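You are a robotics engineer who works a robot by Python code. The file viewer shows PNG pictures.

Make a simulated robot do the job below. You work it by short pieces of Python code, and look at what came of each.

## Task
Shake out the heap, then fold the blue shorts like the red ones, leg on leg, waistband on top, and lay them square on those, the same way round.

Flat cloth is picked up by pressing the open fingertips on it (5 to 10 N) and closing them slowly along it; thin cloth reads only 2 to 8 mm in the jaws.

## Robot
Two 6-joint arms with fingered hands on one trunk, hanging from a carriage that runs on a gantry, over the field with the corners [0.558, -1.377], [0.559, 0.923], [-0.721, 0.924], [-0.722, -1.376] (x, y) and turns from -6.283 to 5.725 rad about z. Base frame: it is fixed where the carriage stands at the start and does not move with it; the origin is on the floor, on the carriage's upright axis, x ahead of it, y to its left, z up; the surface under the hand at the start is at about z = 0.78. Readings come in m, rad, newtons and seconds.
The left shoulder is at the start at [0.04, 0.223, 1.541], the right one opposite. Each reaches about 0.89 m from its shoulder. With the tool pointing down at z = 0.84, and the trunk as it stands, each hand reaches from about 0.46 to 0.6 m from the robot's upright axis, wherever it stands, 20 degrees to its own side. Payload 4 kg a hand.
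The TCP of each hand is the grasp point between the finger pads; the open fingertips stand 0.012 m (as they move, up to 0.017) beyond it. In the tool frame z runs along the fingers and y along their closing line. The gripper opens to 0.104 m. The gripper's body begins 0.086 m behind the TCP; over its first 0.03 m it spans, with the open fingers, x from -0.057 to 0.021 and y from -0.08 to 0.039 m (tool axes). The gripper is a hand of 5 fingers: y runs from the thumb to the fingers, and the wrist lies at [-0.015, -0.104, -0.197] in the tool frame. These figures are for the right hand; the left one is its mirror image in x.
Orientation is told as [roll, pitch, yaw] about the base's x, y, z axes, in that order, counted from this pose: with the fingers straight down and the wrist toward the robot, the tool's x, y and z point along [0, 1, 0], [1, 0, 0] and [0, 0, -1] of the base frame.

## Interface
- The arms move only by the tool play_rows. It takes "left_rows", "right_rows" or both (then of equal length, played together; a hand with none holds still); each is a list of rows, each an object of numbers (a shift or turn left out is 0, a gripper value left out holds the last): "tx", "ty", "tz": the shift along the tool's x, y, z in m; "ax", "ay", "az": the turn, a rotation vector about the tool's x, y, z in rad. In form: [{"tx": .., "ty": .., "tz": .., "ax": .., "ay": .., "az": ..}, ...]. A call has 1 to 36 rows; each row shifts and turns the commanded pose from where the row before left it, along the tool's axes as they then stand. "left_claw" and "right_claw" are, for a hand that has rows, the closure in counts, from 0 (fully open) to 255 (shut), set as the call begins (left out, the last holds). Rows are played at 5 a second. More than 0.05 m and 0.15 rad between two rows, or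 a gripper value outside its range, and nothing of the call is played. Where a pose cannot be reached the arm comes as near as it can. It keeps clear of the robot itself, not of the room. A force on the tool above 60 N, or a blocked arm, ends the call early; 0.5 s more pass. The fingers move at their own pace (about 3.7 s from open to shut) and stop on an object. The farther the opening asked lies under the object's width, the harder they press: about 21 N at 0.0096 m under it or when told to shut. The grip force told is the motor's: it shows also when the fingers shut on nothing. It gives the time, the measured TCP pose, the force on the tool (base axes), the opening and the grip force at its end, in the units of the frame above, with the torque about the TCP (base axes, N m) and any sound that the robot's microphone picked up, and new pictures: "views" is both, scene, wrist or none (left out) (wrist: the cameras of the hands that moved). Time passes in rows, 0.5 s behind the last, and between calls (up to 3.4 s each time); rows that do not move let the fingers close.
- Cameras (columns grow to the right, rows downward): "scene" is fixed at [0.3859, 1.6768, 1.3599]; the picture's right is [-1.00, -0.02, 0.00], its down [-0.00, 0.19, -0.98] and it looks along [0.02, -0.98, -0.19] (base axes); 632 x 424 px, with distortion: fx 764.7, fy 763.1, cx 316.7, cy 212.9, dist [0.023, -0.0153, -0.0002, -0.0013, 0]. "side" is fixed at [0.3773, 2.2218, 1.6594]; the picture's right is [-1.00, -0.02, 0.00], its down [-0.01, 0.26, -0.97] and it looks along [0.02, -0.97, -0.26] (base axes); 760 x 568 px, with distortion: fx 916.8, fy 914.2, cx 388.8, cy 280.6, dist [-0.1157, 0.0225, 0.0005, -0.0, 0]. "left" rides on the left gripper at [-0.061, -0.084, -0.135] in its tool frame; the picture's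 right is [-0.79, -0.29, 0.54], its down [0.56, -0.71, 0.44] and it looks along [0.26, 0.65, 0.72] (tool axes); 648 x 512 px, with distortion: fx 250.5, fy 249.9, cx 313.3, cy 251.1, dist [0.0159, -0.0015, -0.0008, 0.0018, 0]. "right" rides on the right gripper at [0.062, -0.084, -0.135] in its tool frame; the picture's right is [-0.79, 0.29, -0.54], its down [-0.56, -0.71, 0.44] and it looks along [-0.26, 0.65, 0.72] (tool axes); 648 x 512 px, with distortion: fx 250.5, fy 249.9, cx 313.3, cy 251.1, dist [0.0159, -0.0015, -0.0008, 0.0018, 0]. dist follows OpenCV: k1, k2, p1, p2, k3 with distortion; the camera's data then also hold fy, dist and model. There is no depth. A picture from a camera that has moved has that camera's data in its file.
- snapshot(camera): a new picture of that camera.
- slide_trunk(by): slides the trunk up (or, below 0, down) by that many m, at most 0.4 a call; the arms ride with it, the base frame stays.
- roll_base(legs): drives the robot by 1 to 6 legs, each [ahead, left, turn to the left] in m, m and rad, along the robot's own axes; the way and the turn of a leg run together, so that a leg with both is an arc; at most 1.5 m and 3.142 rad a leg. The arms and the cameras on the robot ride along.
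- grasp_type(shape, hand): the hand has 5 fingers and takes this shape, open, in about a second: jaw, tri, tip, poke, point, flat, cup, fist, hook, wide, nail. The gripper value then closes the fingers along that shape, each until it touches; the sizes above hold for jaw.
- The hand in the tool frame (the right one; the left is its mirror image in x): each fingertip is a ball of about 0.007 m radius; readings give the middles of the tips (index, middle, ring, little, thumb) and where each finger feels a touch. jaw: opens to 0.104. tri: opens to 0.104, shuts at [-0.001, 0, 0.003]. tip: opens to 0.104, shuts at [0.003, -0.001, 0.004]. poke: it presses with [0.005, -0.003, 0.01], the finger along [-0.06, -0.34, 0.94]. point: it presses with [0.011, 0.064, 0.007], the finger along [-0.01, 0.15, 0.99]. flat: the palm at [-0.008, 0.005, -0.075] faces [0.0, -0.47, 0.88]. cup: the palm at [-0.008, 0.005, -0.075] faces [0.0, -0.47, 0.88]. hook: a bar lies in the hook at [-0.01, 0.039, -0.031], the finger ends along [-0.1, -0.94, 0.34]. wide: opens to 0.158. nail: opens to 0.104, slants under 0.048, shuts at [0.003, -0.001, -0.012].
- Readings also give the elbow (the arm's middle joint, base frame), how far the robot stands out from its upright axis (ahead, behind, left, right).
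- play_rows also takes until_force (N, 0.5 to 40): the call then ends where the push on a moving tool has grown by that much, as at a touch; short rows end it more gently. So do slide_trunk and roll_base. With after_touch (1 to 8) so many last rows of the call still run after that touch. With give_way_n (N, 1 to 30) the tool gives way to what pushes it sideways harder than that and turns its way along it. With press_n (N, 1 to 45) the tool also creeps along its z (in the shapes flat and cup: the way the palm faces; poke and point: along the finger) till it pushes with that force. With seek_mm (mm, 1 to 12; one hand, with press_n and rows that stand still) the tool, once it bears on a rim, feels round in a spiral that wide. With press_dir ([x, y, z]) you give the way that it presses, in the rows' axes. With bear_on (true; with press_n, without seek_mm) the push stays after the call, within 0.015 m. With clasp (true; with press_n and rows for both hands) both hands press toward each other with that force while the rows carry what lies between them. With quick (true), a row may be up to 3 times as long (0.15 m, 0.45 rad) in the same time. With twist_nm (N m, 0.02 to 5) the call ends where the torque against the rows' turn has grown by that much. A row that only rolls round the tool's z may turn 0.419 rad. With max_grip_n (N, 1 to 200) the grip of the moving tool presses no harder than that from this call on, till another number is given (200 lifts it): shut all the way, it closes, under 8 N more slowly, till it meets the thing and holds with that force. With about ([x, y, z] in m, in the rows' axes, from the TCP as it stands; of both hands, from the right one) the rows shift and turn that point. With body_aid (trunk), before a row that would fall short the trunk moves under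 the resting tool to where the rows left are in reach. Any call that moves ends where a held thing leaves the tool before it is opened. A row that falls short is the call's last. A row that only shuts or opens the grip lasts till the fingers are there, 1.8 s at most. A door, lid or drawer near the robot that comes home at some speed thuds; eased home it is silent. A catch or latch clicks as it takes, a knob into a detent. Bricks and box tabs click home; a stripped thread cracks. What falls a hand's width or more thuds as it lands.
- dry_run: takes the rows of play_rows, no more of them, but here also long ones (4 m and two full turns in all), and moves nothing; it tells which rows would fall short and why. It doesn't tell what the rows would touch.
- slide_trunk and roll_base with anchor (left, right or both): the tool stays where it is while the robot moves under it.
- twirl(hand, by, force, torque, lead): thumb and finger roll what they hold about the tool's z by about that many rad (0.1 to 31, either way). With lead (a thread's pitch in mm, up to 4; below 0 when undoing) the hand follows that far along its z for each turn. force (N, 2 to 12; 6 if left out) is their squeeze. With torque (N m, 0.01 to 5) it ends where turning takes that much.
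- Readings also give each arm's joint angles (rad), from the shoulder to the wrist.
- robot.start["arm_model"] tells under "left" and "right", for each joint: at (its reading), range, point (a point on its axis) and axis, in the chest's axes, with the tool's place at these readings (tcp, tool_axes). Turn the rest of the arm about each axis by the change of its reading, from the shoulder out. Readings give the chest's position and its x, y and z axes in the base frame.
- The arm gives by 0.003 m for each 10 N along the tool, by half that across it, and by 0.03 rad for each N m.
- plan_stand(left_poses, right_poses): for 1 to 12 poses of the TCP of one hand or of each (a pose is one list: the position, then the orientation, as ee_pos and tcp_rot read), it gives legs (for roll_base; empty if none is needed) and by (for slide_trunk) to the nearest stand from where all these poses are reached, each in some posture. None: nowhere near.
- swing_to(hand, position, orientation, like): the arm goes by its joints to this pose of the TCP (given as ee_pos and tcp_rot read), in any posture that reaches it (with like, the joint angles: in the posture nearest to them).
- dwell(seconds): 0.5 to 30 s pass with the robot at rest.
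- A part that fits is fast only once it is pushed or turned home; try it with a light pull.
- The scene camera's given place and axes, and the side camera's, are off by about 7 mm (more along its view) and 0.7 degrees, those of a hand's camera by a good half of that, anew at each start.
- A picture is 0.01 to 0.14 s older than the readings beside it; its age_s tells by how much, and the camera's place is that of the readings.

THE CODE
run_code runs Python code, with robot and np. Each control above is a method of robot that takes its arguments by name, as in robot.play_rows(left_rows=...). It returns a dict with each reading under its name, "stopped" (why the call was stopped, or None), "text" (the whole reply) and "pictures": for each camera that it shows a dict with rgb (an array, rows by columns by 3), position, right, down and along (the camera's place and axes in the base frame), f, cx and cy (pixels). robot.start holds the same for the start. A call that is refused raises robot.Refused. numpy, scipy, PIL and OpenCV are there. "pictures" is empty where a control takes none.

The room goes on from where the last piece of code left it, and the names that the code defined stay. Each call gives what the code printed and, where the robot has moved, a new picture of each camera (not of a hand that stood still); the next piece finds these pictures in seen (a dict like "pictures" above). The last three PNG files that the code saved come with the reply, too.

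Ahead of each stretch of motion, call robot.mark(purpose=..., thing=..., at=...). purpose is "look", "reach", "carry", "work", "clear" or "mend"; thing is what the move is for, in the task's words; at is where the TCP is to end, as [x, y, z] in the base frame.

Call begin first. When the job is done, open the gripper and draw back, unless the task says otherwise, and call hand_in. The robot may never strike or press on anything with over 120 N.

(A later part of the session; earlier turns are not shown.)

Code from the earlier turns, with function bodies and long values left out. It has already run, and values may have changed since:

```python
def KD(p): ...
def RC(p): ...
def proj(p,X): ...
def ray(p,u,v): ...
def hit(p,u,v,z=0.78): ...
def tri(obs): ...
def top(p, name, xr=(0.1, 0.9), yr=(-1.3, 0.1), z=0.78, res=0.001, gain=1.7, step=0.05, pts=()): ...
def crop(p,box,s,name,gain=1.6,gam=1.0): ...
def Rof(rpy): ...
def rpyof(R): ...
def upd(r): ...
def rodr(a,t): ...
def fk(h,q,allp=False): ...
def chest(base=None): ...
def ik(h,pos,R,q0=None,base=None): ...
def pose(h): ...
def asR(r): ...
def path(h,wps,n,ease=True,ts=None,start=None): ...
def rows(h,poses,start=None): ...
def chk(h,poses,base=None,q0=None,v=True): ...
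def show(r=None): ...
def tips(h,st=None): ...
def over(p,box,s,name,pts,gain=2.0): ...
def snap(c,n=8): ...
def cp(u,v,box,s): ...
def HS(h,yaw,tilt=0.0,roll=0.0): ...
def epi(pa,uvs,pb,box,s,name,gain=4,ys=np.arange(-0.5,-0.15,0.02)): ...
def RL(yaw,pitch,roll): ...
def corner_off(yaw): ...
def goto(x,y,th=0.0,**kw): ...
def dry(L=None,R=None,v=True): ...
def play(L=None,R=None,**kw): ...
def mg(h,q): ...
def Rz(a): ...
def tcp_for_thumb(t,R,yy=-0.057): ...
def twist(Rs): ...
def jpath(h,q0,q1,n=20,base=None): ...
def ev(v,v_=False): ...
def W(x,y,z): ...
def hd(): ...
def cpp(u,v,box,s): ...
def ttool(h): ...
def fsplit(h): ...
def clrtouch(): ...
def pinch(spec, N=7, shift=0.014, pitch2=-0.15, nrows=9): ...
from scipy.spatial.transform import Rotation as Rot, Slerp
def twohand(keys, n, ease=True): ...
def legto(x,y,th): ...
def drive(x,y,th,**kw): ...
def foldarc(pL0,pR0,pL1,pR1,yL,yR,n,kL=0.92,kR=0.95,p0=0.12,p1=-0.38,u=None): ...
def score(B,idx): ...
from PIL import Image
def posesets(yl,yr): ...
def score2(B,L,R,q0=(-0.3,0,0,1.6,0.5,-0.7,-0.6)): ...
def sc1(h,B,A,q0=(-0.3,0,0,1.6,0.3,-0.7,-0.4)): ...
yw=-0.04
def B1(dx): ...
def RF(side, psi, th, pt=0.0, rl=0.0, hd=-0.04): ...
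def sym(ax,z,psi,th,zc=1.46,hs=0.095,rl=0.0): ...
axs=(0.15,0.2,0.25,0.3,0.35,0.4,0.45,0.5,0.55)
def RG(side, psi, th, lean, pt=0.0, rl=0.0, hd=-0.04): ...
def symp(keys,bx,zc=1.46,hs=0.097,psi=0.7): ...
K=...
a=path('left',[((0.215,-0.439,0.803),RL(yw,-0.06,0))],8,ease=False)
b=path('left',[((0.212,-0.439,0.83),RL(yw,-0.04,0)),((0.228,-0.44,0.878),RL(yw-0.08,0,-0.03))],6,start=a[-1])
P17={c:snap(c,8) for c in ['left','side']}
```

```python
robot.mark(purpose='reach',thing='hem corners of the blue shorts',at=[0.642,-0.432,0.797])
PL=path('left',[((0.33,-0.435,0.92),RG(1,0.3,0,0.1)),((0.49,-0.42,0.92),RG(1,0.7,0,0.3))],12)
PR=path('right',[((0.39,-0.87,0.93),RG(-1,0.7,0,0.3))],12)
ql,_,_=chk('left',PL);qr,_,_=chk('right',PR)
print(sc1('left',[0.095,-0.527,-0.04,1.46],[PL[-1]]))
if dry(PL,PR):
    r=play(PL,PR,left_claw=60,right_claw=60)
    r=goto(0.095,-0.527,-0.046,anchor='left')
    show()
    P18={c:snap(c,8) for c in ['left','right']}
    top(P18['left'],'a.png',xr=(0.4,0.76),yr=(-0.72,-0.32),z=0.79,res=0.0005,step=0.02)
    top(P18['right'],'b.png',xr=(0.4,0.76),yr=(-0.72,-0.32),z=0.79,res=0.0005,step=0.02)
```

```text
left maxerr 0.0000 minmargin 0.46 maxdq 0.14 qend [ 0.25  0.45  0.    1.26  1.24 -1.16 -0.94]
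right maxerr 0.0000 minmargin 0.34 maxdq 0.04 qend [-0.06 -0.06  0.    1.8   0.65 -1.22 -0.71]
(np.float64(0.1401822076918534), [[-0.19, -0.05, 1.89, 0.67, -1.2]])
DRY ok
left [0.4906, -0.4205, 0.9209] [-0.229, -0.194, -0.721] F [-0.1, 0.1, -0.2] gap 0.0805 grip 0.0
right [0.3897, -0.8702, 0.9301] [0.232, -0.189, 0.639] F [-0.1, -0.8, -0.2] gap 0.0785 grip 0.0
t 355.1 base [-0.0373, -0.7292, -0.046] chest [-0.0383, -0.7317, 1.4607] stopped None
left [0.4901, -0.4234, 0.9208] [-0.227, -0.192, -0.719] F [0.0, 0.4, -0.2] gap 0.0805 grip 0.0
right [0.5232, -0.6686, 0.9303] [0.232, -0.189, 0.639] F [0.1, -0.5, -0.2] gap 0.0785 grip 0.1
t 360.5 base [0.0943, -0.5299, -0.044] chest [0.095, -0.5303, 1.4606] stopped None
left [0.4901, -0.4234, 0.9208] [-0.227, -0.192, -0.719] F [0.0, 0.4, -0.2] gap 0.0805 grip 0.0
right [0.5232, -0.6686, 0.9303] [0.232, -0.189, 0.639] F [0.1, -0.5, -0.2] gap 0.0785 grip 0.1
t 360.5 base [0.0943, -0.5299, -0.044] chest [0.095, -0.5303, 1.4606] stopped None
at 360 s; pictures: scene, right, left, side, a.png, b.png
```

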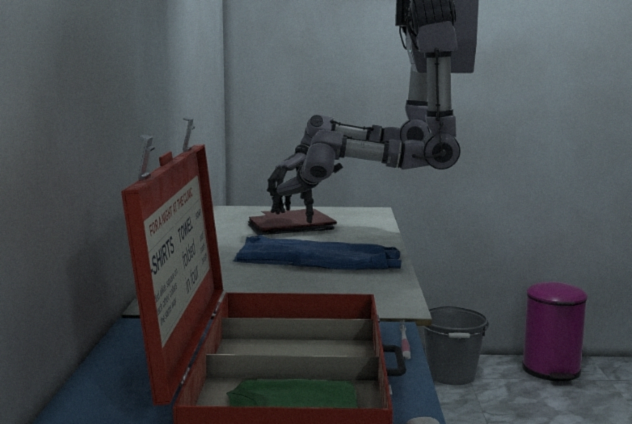

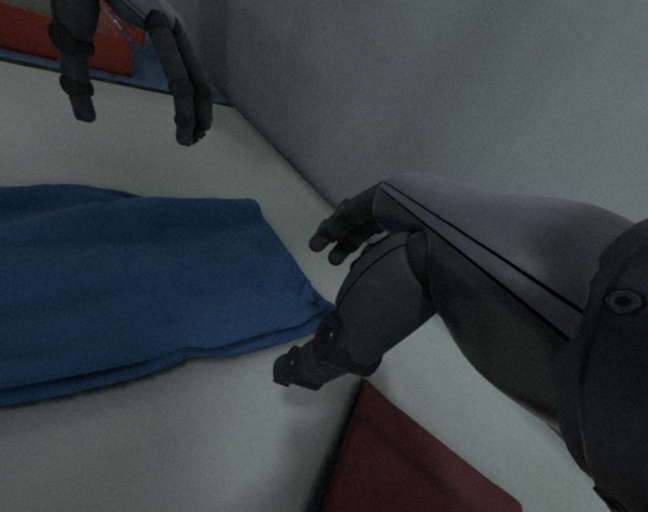

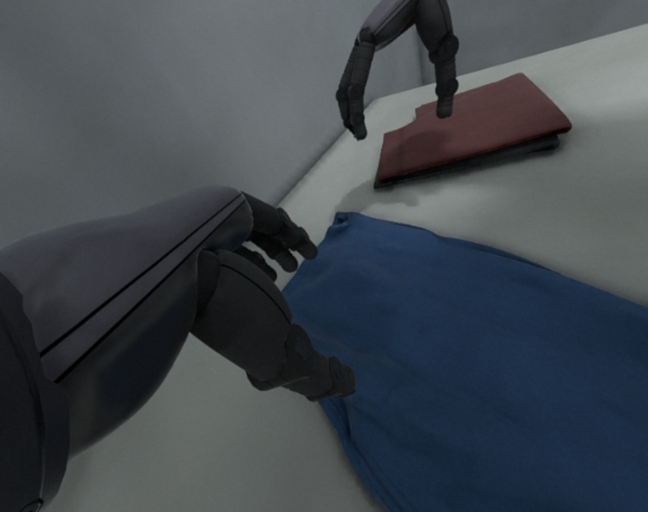

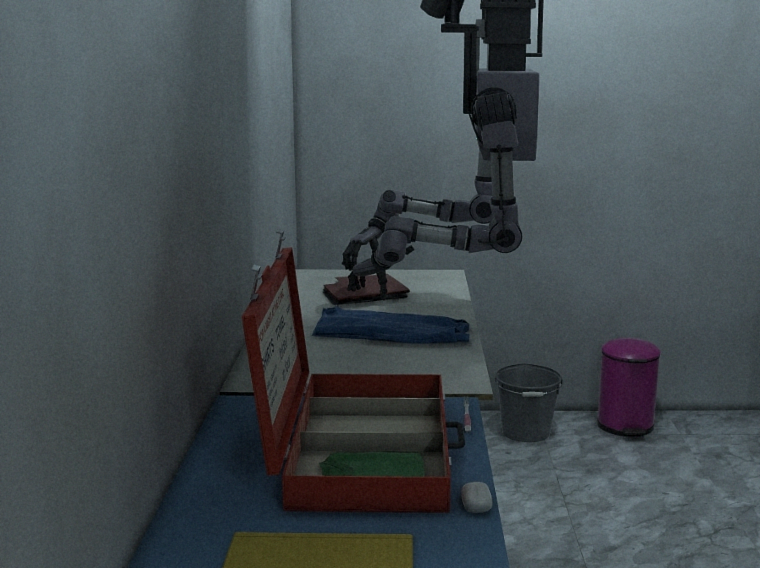

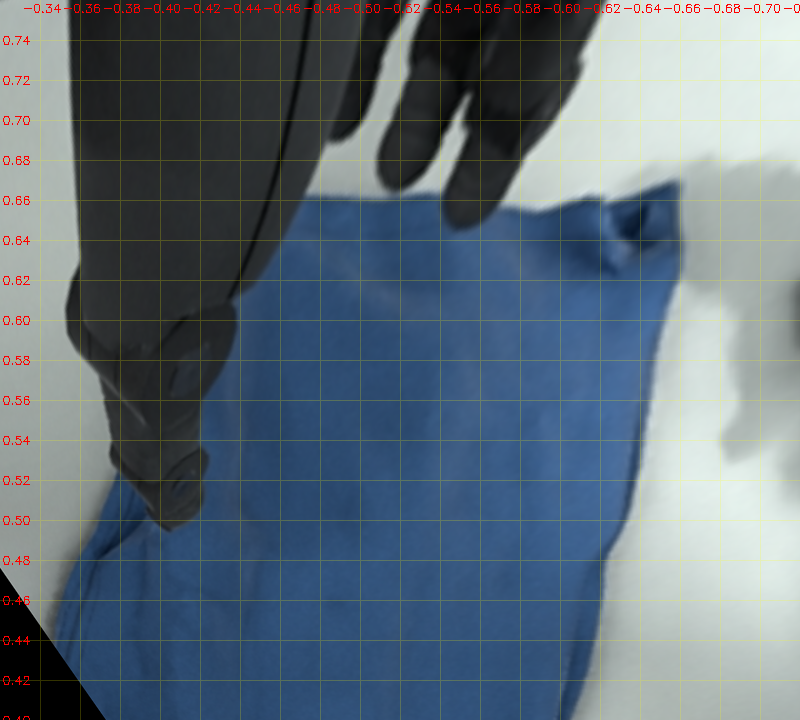

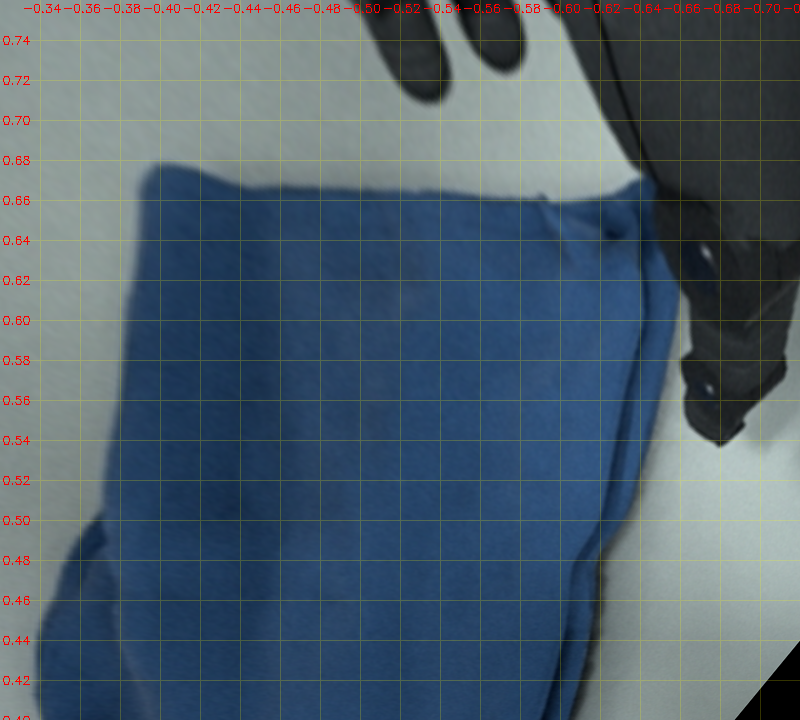

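```python
PL=path('left',[((0.60,-0.421,0.885),RG(1,0.72,0,0.16)),((0.645,-0.421,0.838),RG(1,0.72,0,0.04))],10)
PR=path('right',[((0.60,-0.645,0.885),RG(-1,0.72,0,0.16)),((0.638,-0.634,0.838),RG(-1,0.72,0,0.04))],10)
chk('left',PL);chk('right',PR)
if dry(PL,PR):
    r=play(PL,PR,left_claw=35,right_claw=35)
    fsplit('left');fsplit('right')
    P19={c:snap(c,8) for c in ['left','right','side']}
    tp=np.vstack([tips('left'),tips('right')])
    top(P19['left'],'a.png',xr=(0.52,0.74),yr=(-0.72,-0.32),z=0.787,res=0.0003,step=0.02,pts=tp,gain=2.2)
    top(P19['right'],'b.png',xr=(0.52,0.74),yr=(-0.72,-0.32),z=0.787,res=0.0003,step=0.02,pts=tp,gain=2.2)
    crop(P19['side'],(290,275,400,350),10,'c.png',gain=1.9)
```

```text
left maxerr 0.0000 minmargin 0.29 maxdq 0.11 qend [ 0.33 -0.11  0.    1.06  0.43 -0.92 -0.88]
right maxerr 0.0000 minmargin 0.20 maxdq 0.10 qend [ 0.36 -0.21  0.    1.    0.32 -0.87 -0.84]
DRY ["right hand would fall short: row 9, 10 (row 9: the arm would meet the robot's body; short by 0.01 m and 0.017 rad; another posture of the arm reaches the last pose; with body_aid the robot looks for a place from which the rows are in reach)"]
at 360 s; pictures: scene, side
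```

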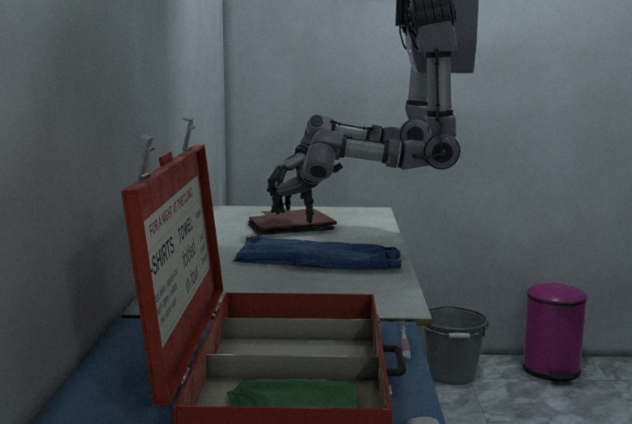

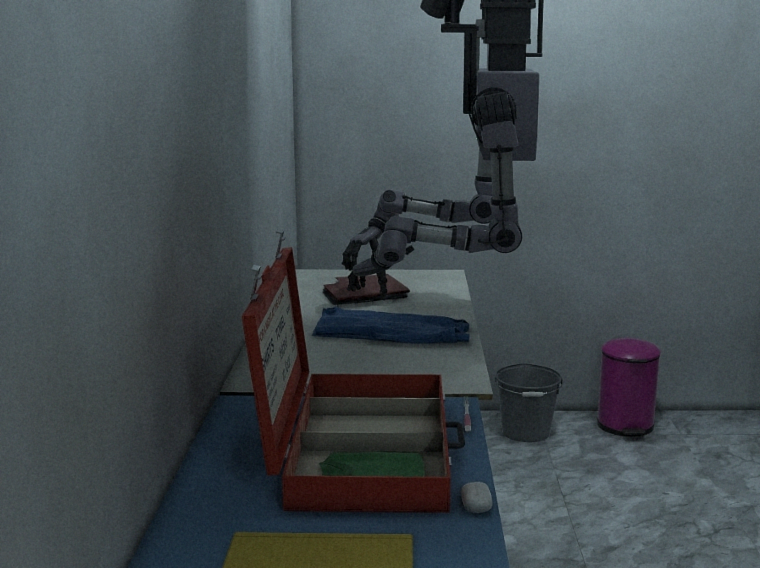

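```python
RLh=RG(1,0.72,0,0,rl=0.03);RRh=RG(-1,0.80,0,0,rl=0.14)
PL=path('left',[((0.60,-0.421,0.885),RG(1,0.72,0,0.16)),((0.645,-0.421,0.838),RLh)],10)
PR=path('right',[((0.60,-0.647,0.885),RG(-1,0.76,0,0.2,rl=0.05)),((0.638,-0.635,0.838),RRh)],10)
chk('left',PL);chk('right',PR)
chk('right',[((0.638,-0.635,0.797),RRh)])
if dry(PL+[(np.array([0.645,-0.421,0.797]),RLh)],PR+[(np.array([0.638,-0.635,0.797]),RRh)]):
    r=play(PL,PR,left_claw=35,right_claw=35)
    fsplit('left');fsplit('right')
    P19={c:snap(c,8) for c in ['left','right','side']}
    tp=np.vstack([tips('left'),tips('right')])
    top(P19['left'],'a.png',xr=(0.52,0.74),yr=(-0.72,-0.32),z=0.787,res=0.0003,step=0.02,pts=tp,gain=2.2)
    top(P19['right'],'b.png',xr=(0.52,0.74),yr=(-0.72,-0.32),z=0.787,res=0.0003,step=0.02,pts=tp,gain=2.2)
    crop(P19['side'],(290,275,400,350),10,'c.png',gain=1.9)
```

```text
left maxerr 0.0000 minmargin 0.29 maxdq 0.11 qend [ 0.34 -0.11  0.    1.04  0.39 -0.93 -0.86]
right maxerr 0.0000 minmargin 0.24 maxdq 0.12 qend [ 0.46 -0.16  0.    0.86  0.47 -0.97 -0.91]
right maxerr 0.0000 minmargin 0.27 maxdq 1.39 qend [ 0.64 -0.13  0.    0.41  0.63 -0.73 -1.11]
DRY ok
left [0.6441, -0.4209, 0.8383] [-0.031, 0.002, -0.761] F [-0.5, 0.0, -0.2] gap 0.0905 grip 0.1
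right [0.6369, -0.6346, 0.8372] [0.14, 0.002, 0.758] F [-0.3, -0.3, -0.4] gap 0.0887 grip 0.0
t 363.0 base [0.0942, -0.5299, -0.044] chest [0.0945, -0.5304, 1.4606] stopped None
left F [-0.5  0.  -0.2] T [-0.01 -0.1   0.04] Ttool [-0.081  0.062 -0.038] touch None tips [[0.6746, -0.464, 0.8341], [0.6888, -0.4495, 0.8337], [0.7028, -0.4353, 0.8357], [0.7177, -0.4153, 0.8527], [0.605, -0.3846, 0.8353]]
right F [-0.3 -0.3 -0.4] T [ 0.07 -0.05 -0.02] Ttool [-0.086  0.017  0.008] touch None tips [[0.6676, -0.5914, 0.8343], [0.6815, -0.6058, 0.832], [0.6946, -0.6208, 0.8329], [0.7081, -0.6419, 0.844], [0.5979, -0.6705, 0.8339]]
at 363 s; pictures: scene, right, left, side, a.png, b.png, c.png
```

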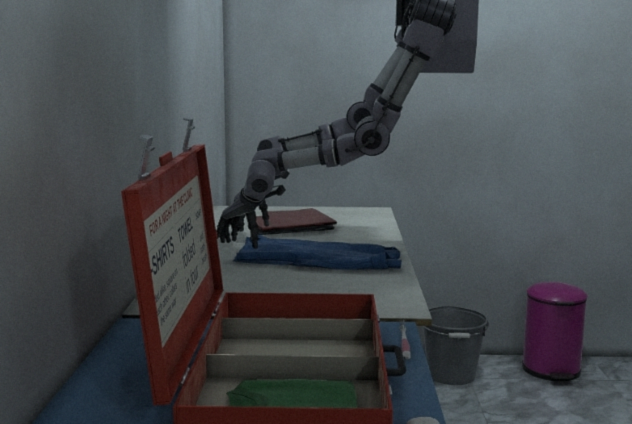

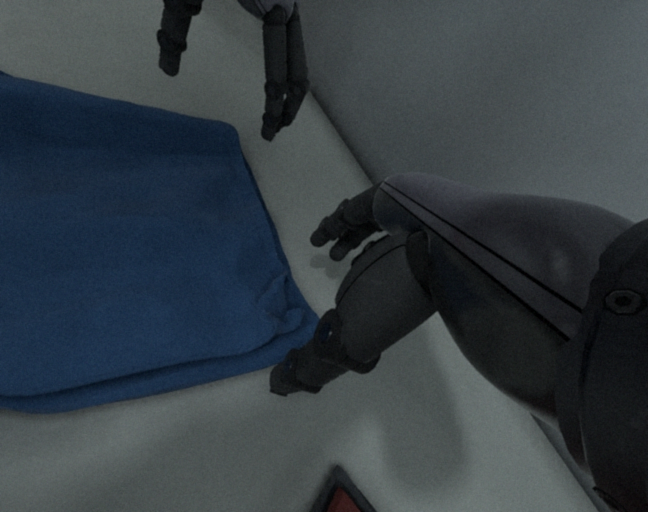

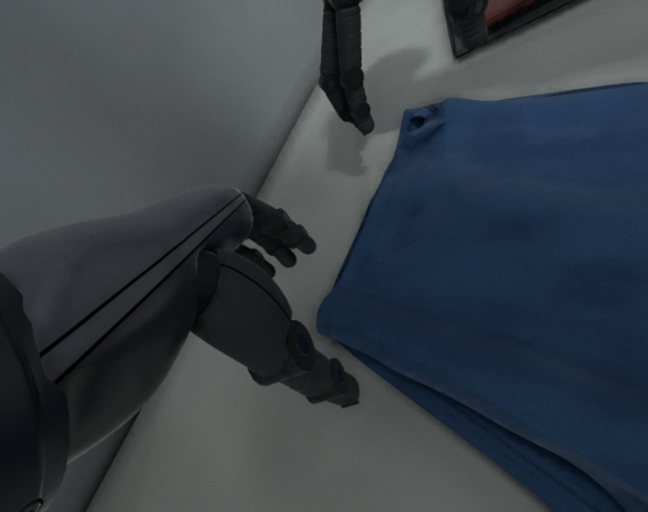

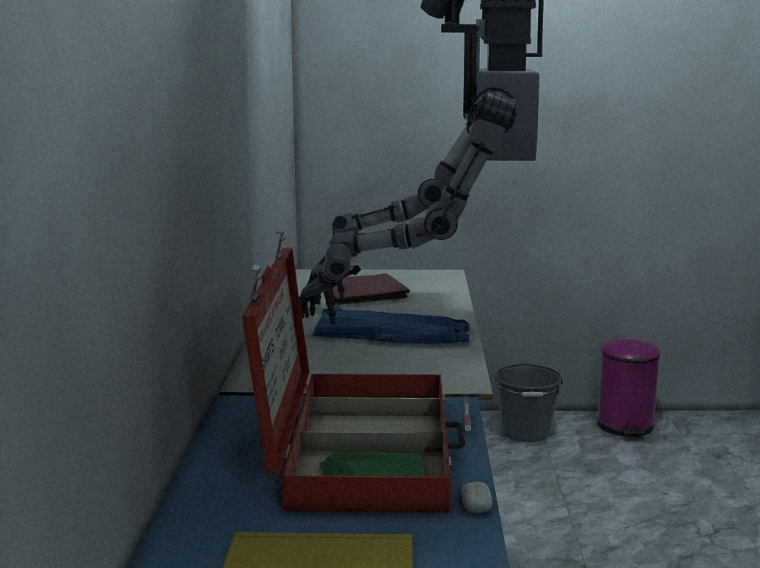

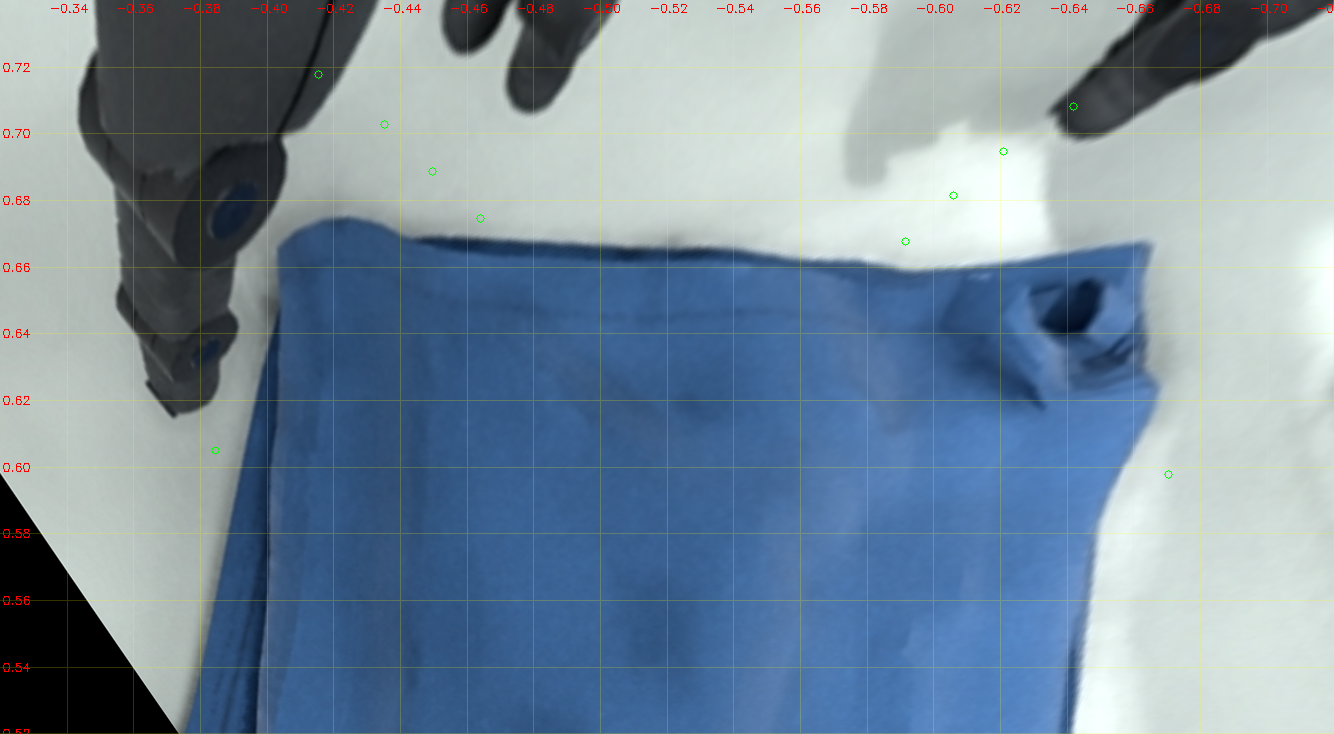

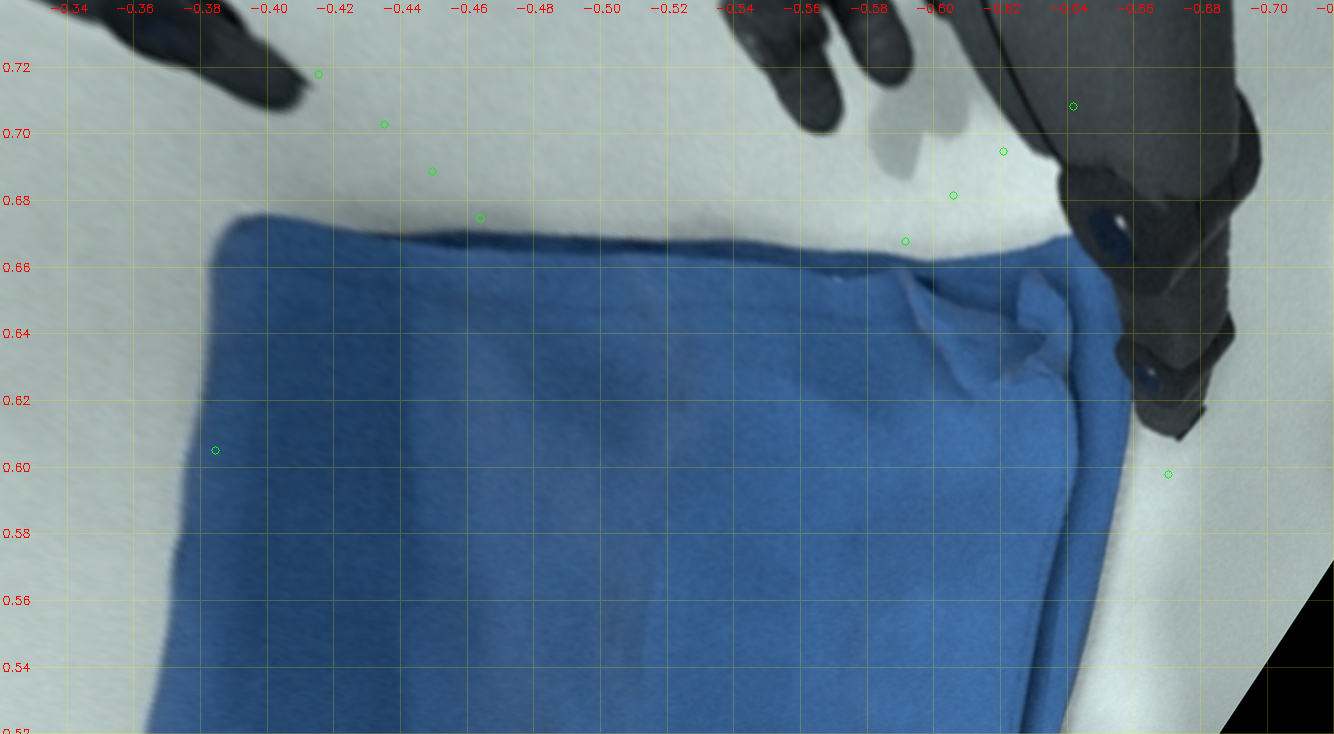

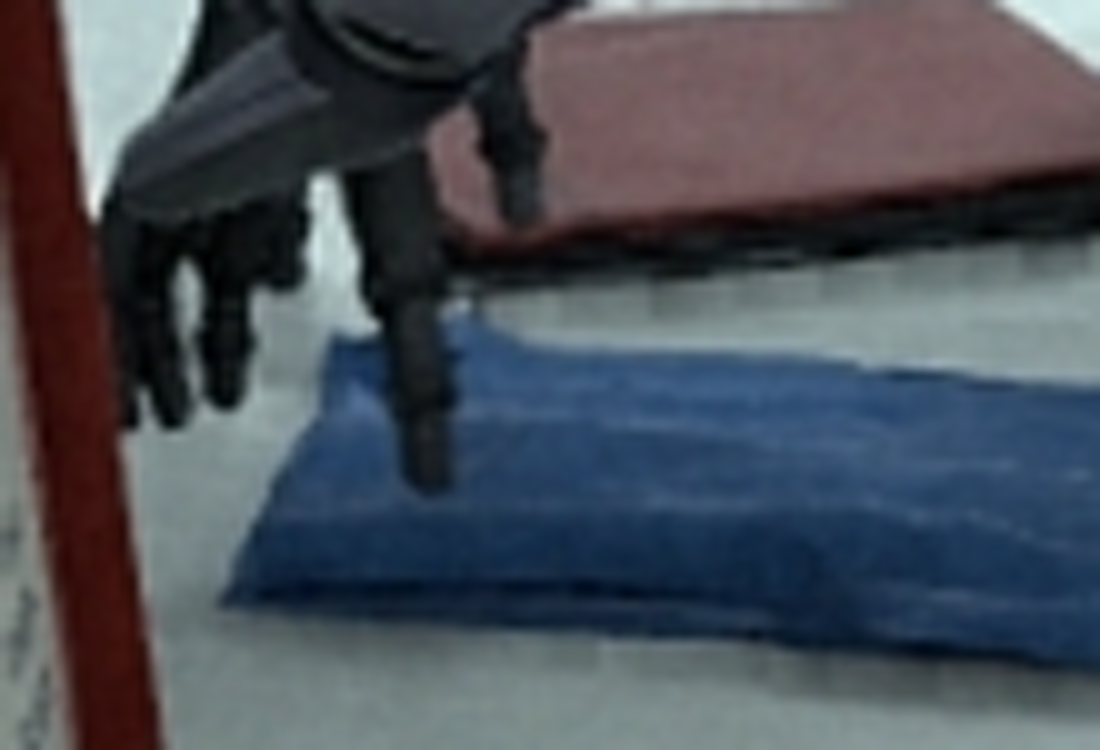

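```python
pl=np.array([0.6445,-0.426,0.0]);pr=np.array([0.633,-0.6275,0.0]);Z=np.array([0,0,1.0])
PL=path('left',[(pl+Z*0.802,RLh)],4);PR=path('right',[(pr+Z*0.803,RRh)],4)
r=play(PL,PR)
a=path('left',[(pl+Z*0.7955,RLh)],2);b=path('right',[(pr+Z*0.7965,RRh)],2)
clrtouch();r=play(a+[a[-1]]*4,b+[b[-1]]*4,press_n=6);fsplit('left');fsplit('right')
P20={c:snap(c,8) for c in ['left','right']}
Image.fromarray(np.hstack([crop(P20['left'],(220,170,460,440),3,None,gain=2.6),crop(P20['right'],(180,170,420,440),3,None,gain=2.6)])).save('a.png')
```

```text
left [0.6448, -0.4261, 0.8021] [-0.031, 0.0, -0.761] F [-0.4, 0.1, -0.4] gap 0.0905 grip 0.0
right [0.6329, -0.6284, 0.8037] [0.14, 0.002, 0.758] F [-0.1, -0.3, -0.3] gap 0.0887 grip 0.1
t 364.3 base [0.0942, -0.53, -0.044] chest [0.0946, -0.5304, 1.4607] stopped None
left [0.647, -0.4273, 0.791] [-0.028, -0.009, -0.763] F [-2.7, 0.3, 8.8] gap 0.0895 grip 0.0
right [0.6347, -0.6262, 0.7919] [0.136, -0.014, 0.765] F [-1.7, -0.3, 7.1] gap 0.0877 grip 0.0
t 365.4 base [0.0941, -0.53, -0.044] chest [0.0949, -0.5304, 1.4609] stopped None
>> right hand out of reach, approached as far as the arm can: row 3 (row 3: the arm is stretched; short by 0.0 m and 0.0 rad)
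left F [-2.7  0.3  8.8] T [-0.2  -0.3  -0.06] Ttool [-0.353  0.062  0.07 ] touch [None, [0.0141, 0.052, 0.0105], None, None, [-0.0002, -0.0529, 0.011]] tips [[0.6775, -0.4704, 0.7873], [0.6907, -0.4546, 0.7888], [0.7057, -0.4418, 0.789], [0.7204, -0.4218, 0.8061], [0.608, -0.391, 0.7874]]
right F [-1.7 -0.3  7.1] T [ 0.25 -0.33  0.05] Ttool [-0.401 -0.047 -0.106] touch [None, [-0.0139, 0.0526, 0.0115], None, None, None] tips [[0.6651, -0.5827, 0.7898], [0.6785, -0.5973, 0.7882], [0.6924, -0.612, 0.7886], [0.7059, -0.6331, 0.7997], [0.596, -0.6623, 0.7877]]
at 365 s; pictures: scene, right, left, side, a.png
```

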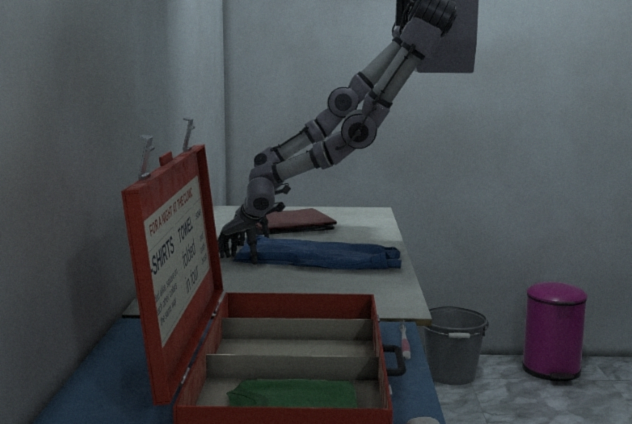

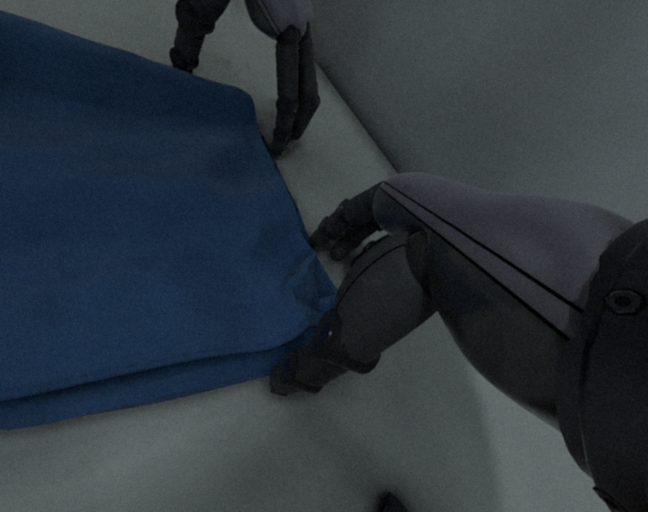

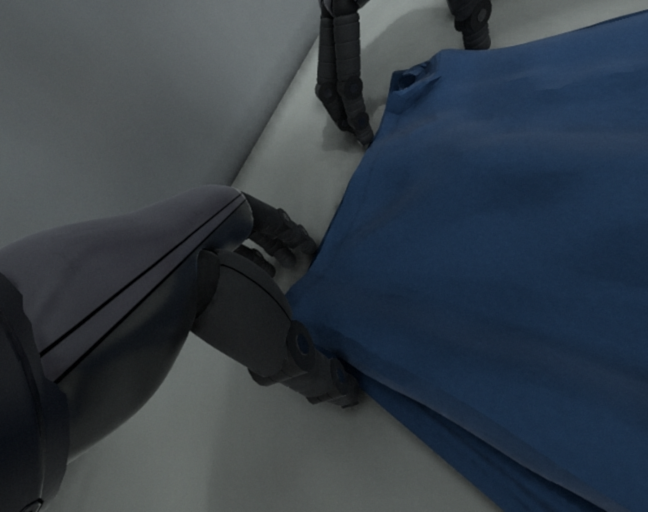

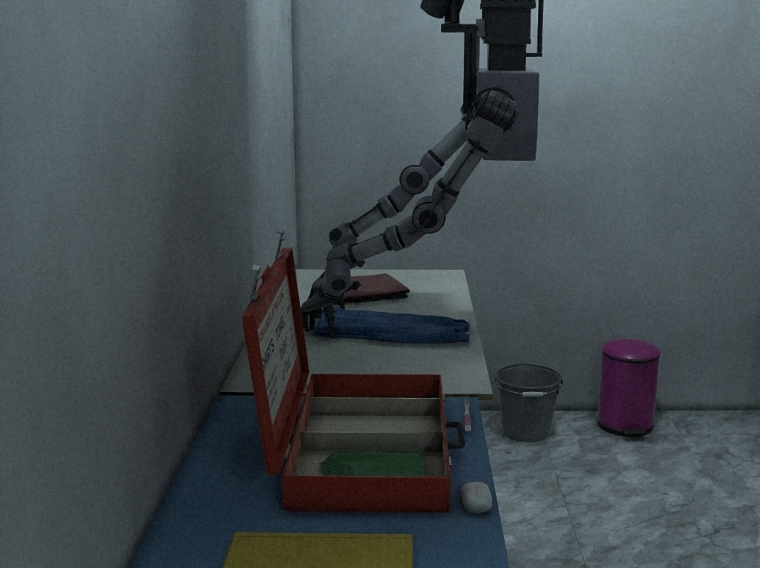

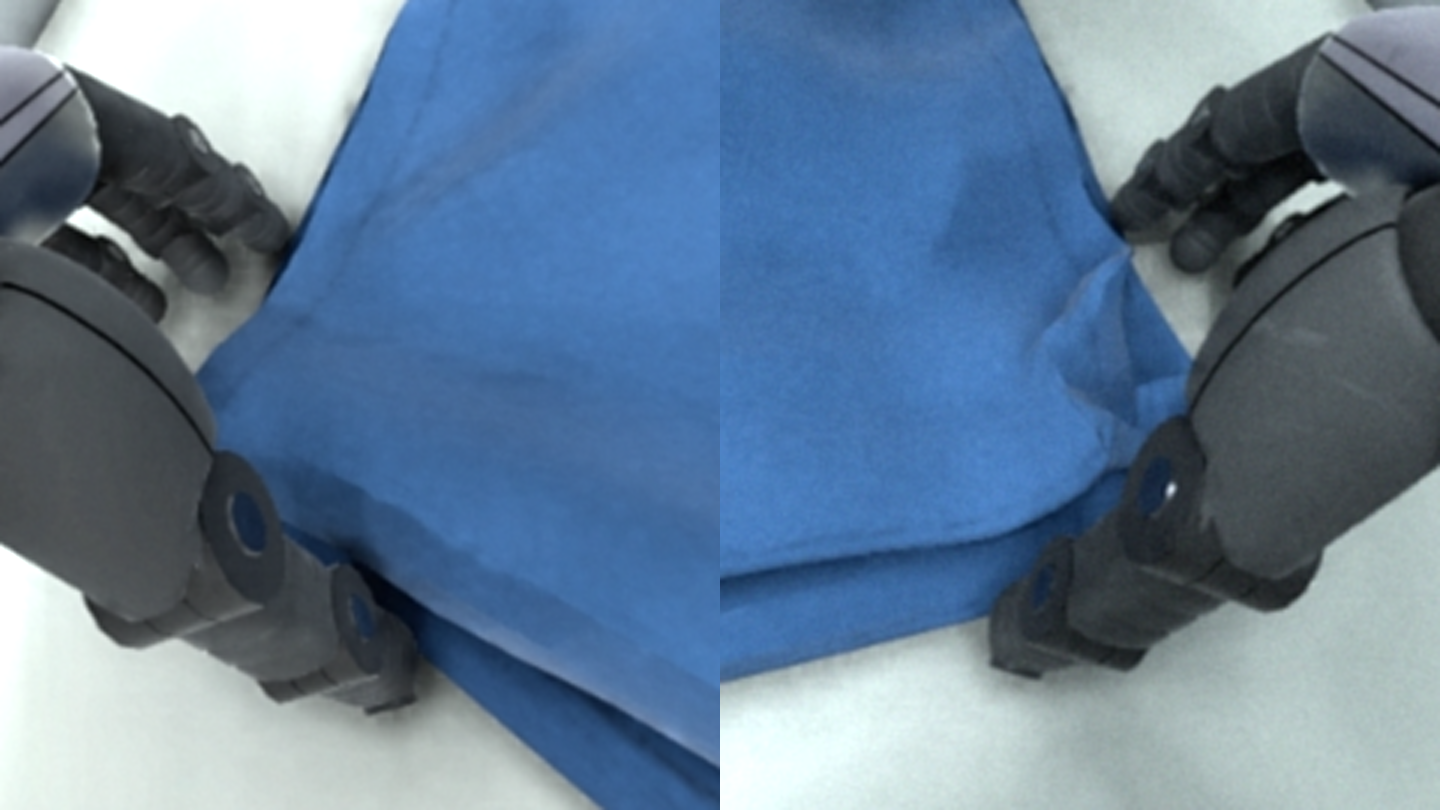

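```python
p1,_=pose('left');p2,_=pose('right')
a=path('left',[(p1+np.array([-0.006,-0.004,0.001]),RG(1,0.72,0,0,pt=-0.05,rl=0.03))],14,ease=False)
b=path('right',[(p2+np.array([-0.006,0.002,0.001]),RG(-1,0.80,0,0,pt=-0.06,rl=0.12))],14,ease=False)
clrtouch();r=play(a+[a[-1]]*5,b+[b[-1]]*5,press_n=5,left_claw=255,right_claw=255);fsplit('left');fsplit('right')
P21={c:snap(c,8) for c in ['left','right','side']}
Image.fromarray(np.hstack([crop(P21['left'],(220,170,460,440),3,None,gain=2.6),crop(P21['right'],(180,170,420,440),3,None,gain=2.6)])).save('a.png')
Image.fromarray(np.hstack([crop(P21['left'],(330,0,510,150),4,None,gain=2.6),crop(P21['right'],(130,20,310,170),4,None,gain=2.6)])).save('b.png')
```

```text
left [0.6397, -0.4308, 0.7933] [-0.028, -0.045, -0.756] F [-1.0, 0.2, 3.5] gap 0.0 grip 20.8
right [0.6281, -0.624, 0.793] [0.12, -0.051, 0.75] F [0.1, 0.3, 3.1] gap 0.0 grip 20.9
t 369.7 base [0.0942, -0.53, -0.044] chest [0.0949, -0.5304, 1.4606] stopped None
left F [-1.   0.2  3.5] T [0.   0.01 0.03] Ttool [ 0.006 -0.006 -0.03 ] touch [None, None, None, None, [-0.0021, -0.0192, 0.0127]] tips [[0.6372, -0.437, 0.7891], [0.6478, -0.4245, 0.7881], [0.6574, -0.4117, 0.7907], [0.6692, -0.3997, 0.8038], [0.6306, -0.4211, 0.7889]]
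right F [0.1 0.3 3.1] T [ 0.08 -0.03  0.  ] Ttool [-0.076  0.038 -0.007] touch [None, [-0.0141, 0.0008, 0.0129], None, None, None] tips [[0.6272, -0.6165, 0.7898], [0.6376, -0.6278, 0.7879], [0.6462, -0.643, 0.7889], [0.6586, -0.655, 0.7997], [0.6214, -0.6315, 0.7894]]
at 370 s; pictures: scene, right, left, side, a.png, b.png
```

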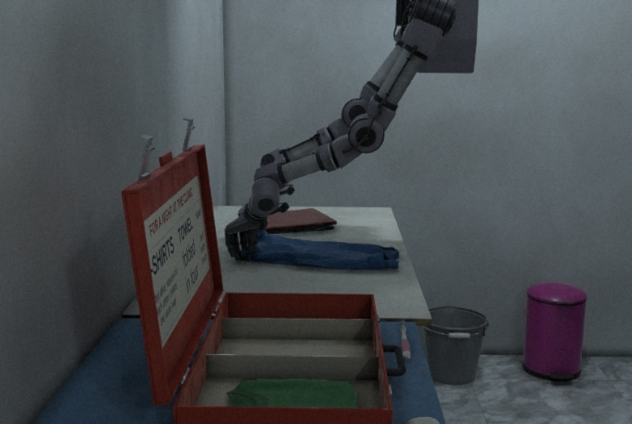

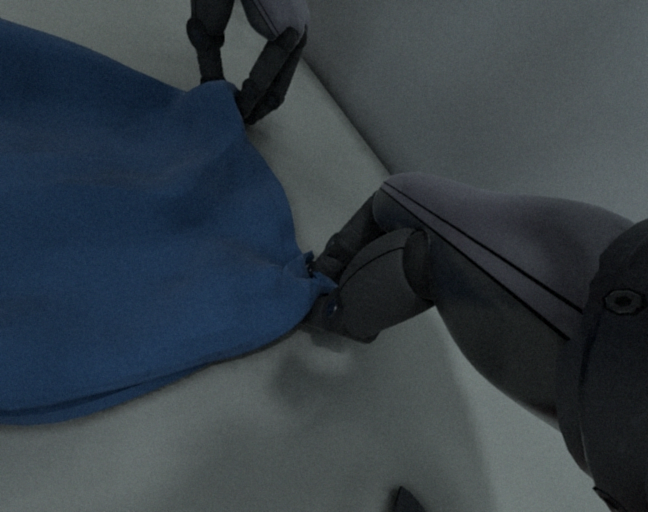

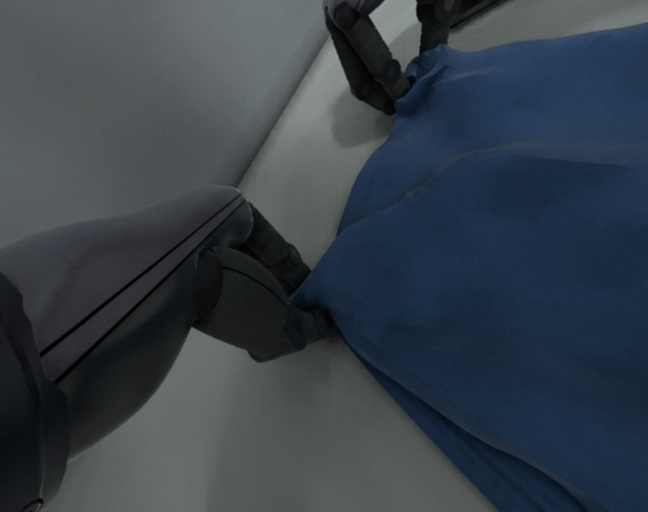

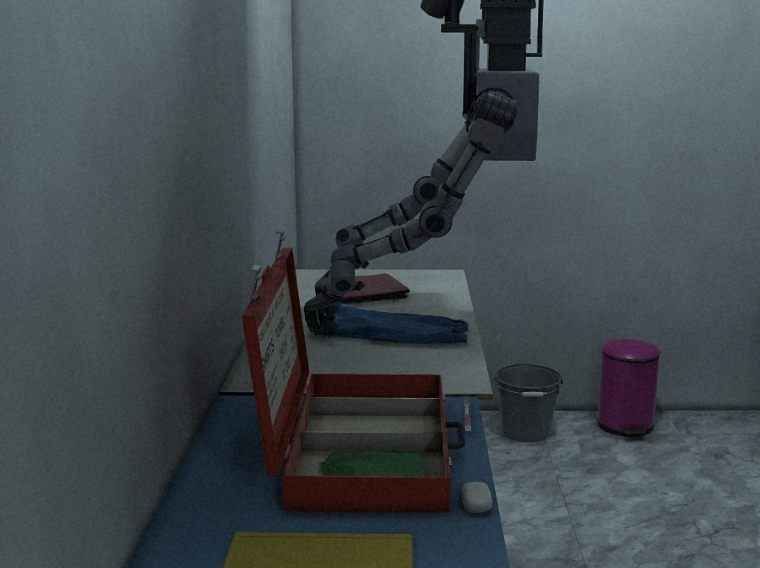

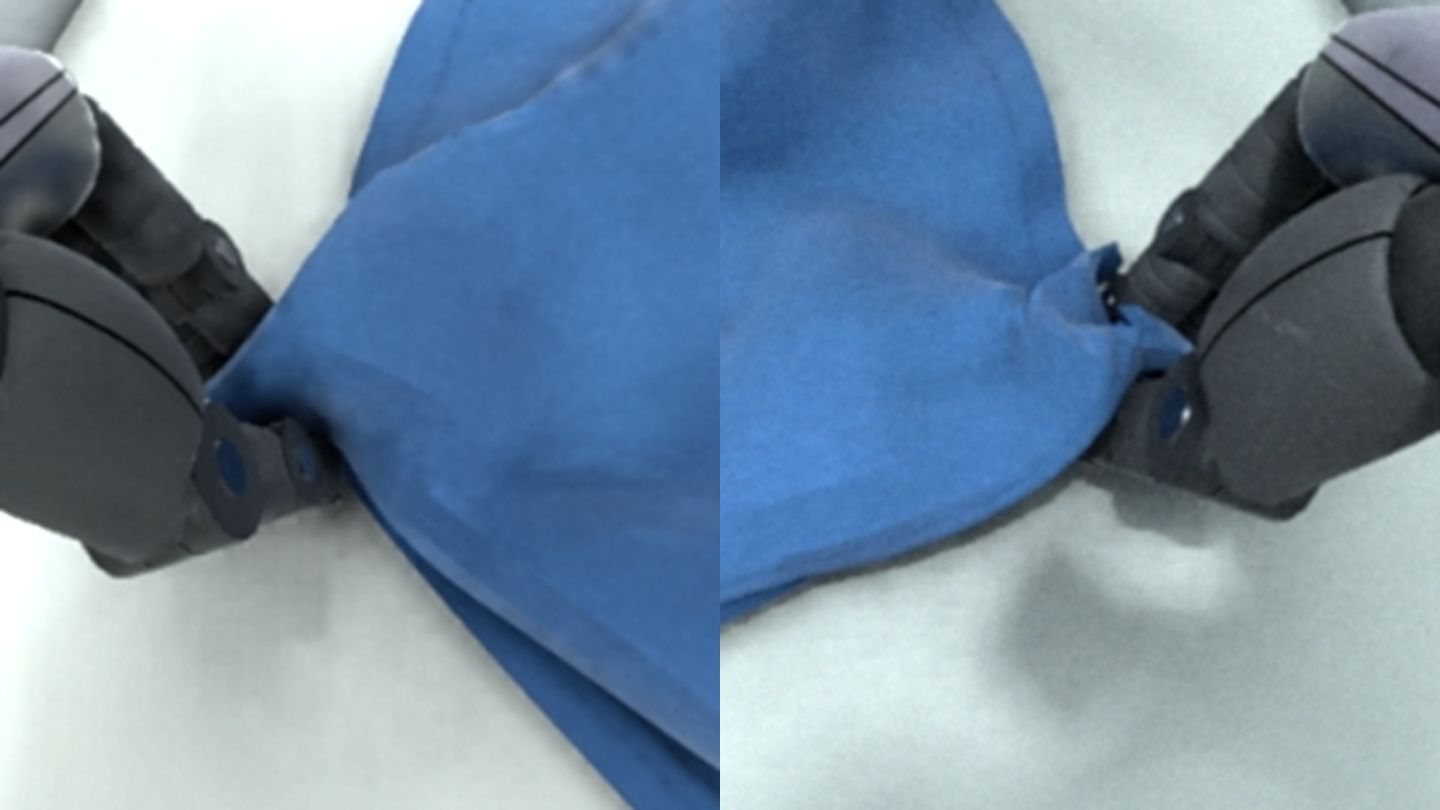

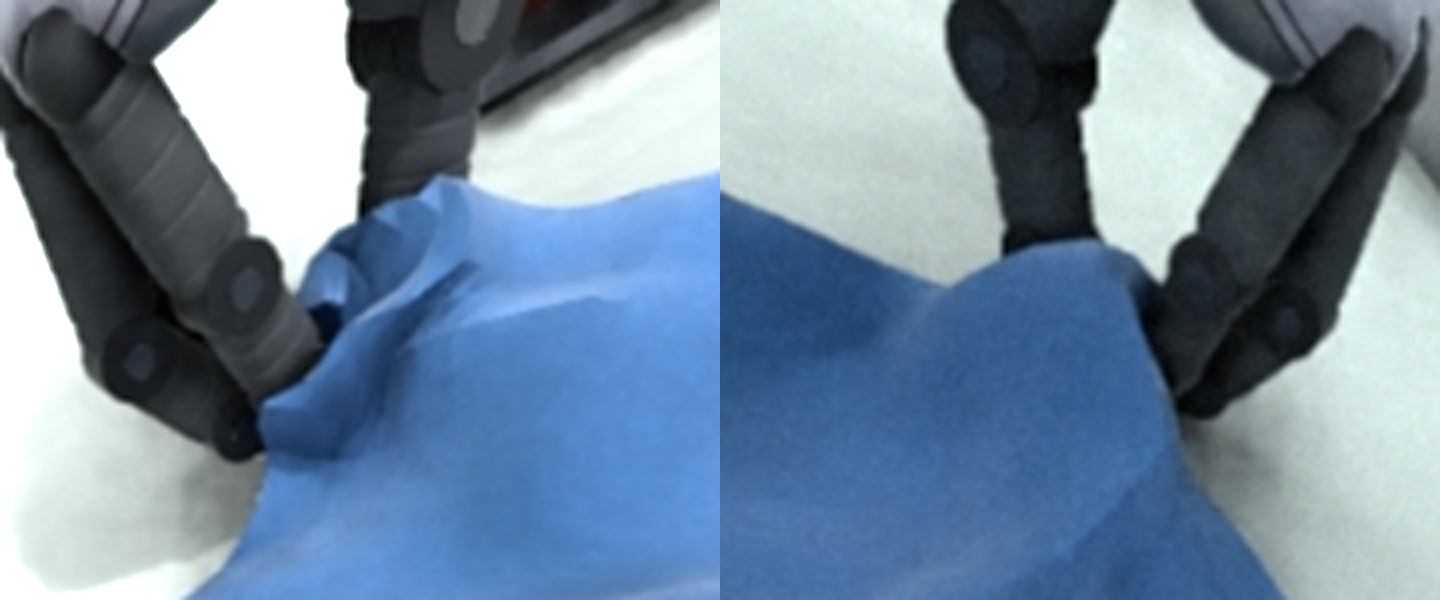

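```python
robot.mark(purpose='work',thing='blue shorts: cross fold, hems over to the waistband',at=[0.275,-0.42,0.83])
PL=path('left',[((0.636,-0.429,0.835),RG(1,0.72,-0.03,0.08,pt=-0.05,rl=0.03)),((0.606,-0.426,0.895),RG(1,0.72,-0.12,0.2,pt=-0.05,rl=0.03))],9)
PR=path('right',[((0.625,-0.626,0.835),RG(-1,0.80,-0.03,0.10,pt=-0.05,rl=0.12)),((0.597,-0.626,0.895),RG(-1,0.80,-0.12,0.25,pt=-0.05,rl=0.12))],9)
chk('left',PL);chk('right',PR)
if dry(PL,PR):
    r=play(PL,PR)
    P22={c:snap(c,8) for c in ['left','right','side']}
    Image.fromarray(np.hstack([crop(P22['left'],(220,0,648,512),1.8,None,gain=2.6),crop(P22['right'],(0,0,428,512),1.8,None,gain=2.6)])).save('a.png')
    crop(P22['side'],(290,250,490,365),6,'b.png',gain=1.9)
```

```text
left maxerr 0.0000 minmargin 0.30 maxdq 0.09 qend [ 0.1  -0.04  0.    1.5   0.72 -1.01 -0.91]
right maxerr 0.0000 minmargin 0.25 maxdq 0.10 qend [ 0.17 -0.09  0.    1.38  0.81 -1.08 -0.99]
DRY ok
left [0.605, -0.426, 0.8937] [-0.105, -0.269, -0.756] F [0.1, -0.1, -0.5] gap 0.0 grip 21.2
right [0.5952, -0.6273, 0.894] [0.213, -0.309, 0.749] F [-0.2, -0.1, -0.6] gap 0.0 grip 9.6
t 372.0 base [0.0942, -0.53, -0.044] chest [0.0947, -0.5305, 1.4606] stopped None
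at 372 s; pictures: scene, right, left, side, a.png, b.png
```

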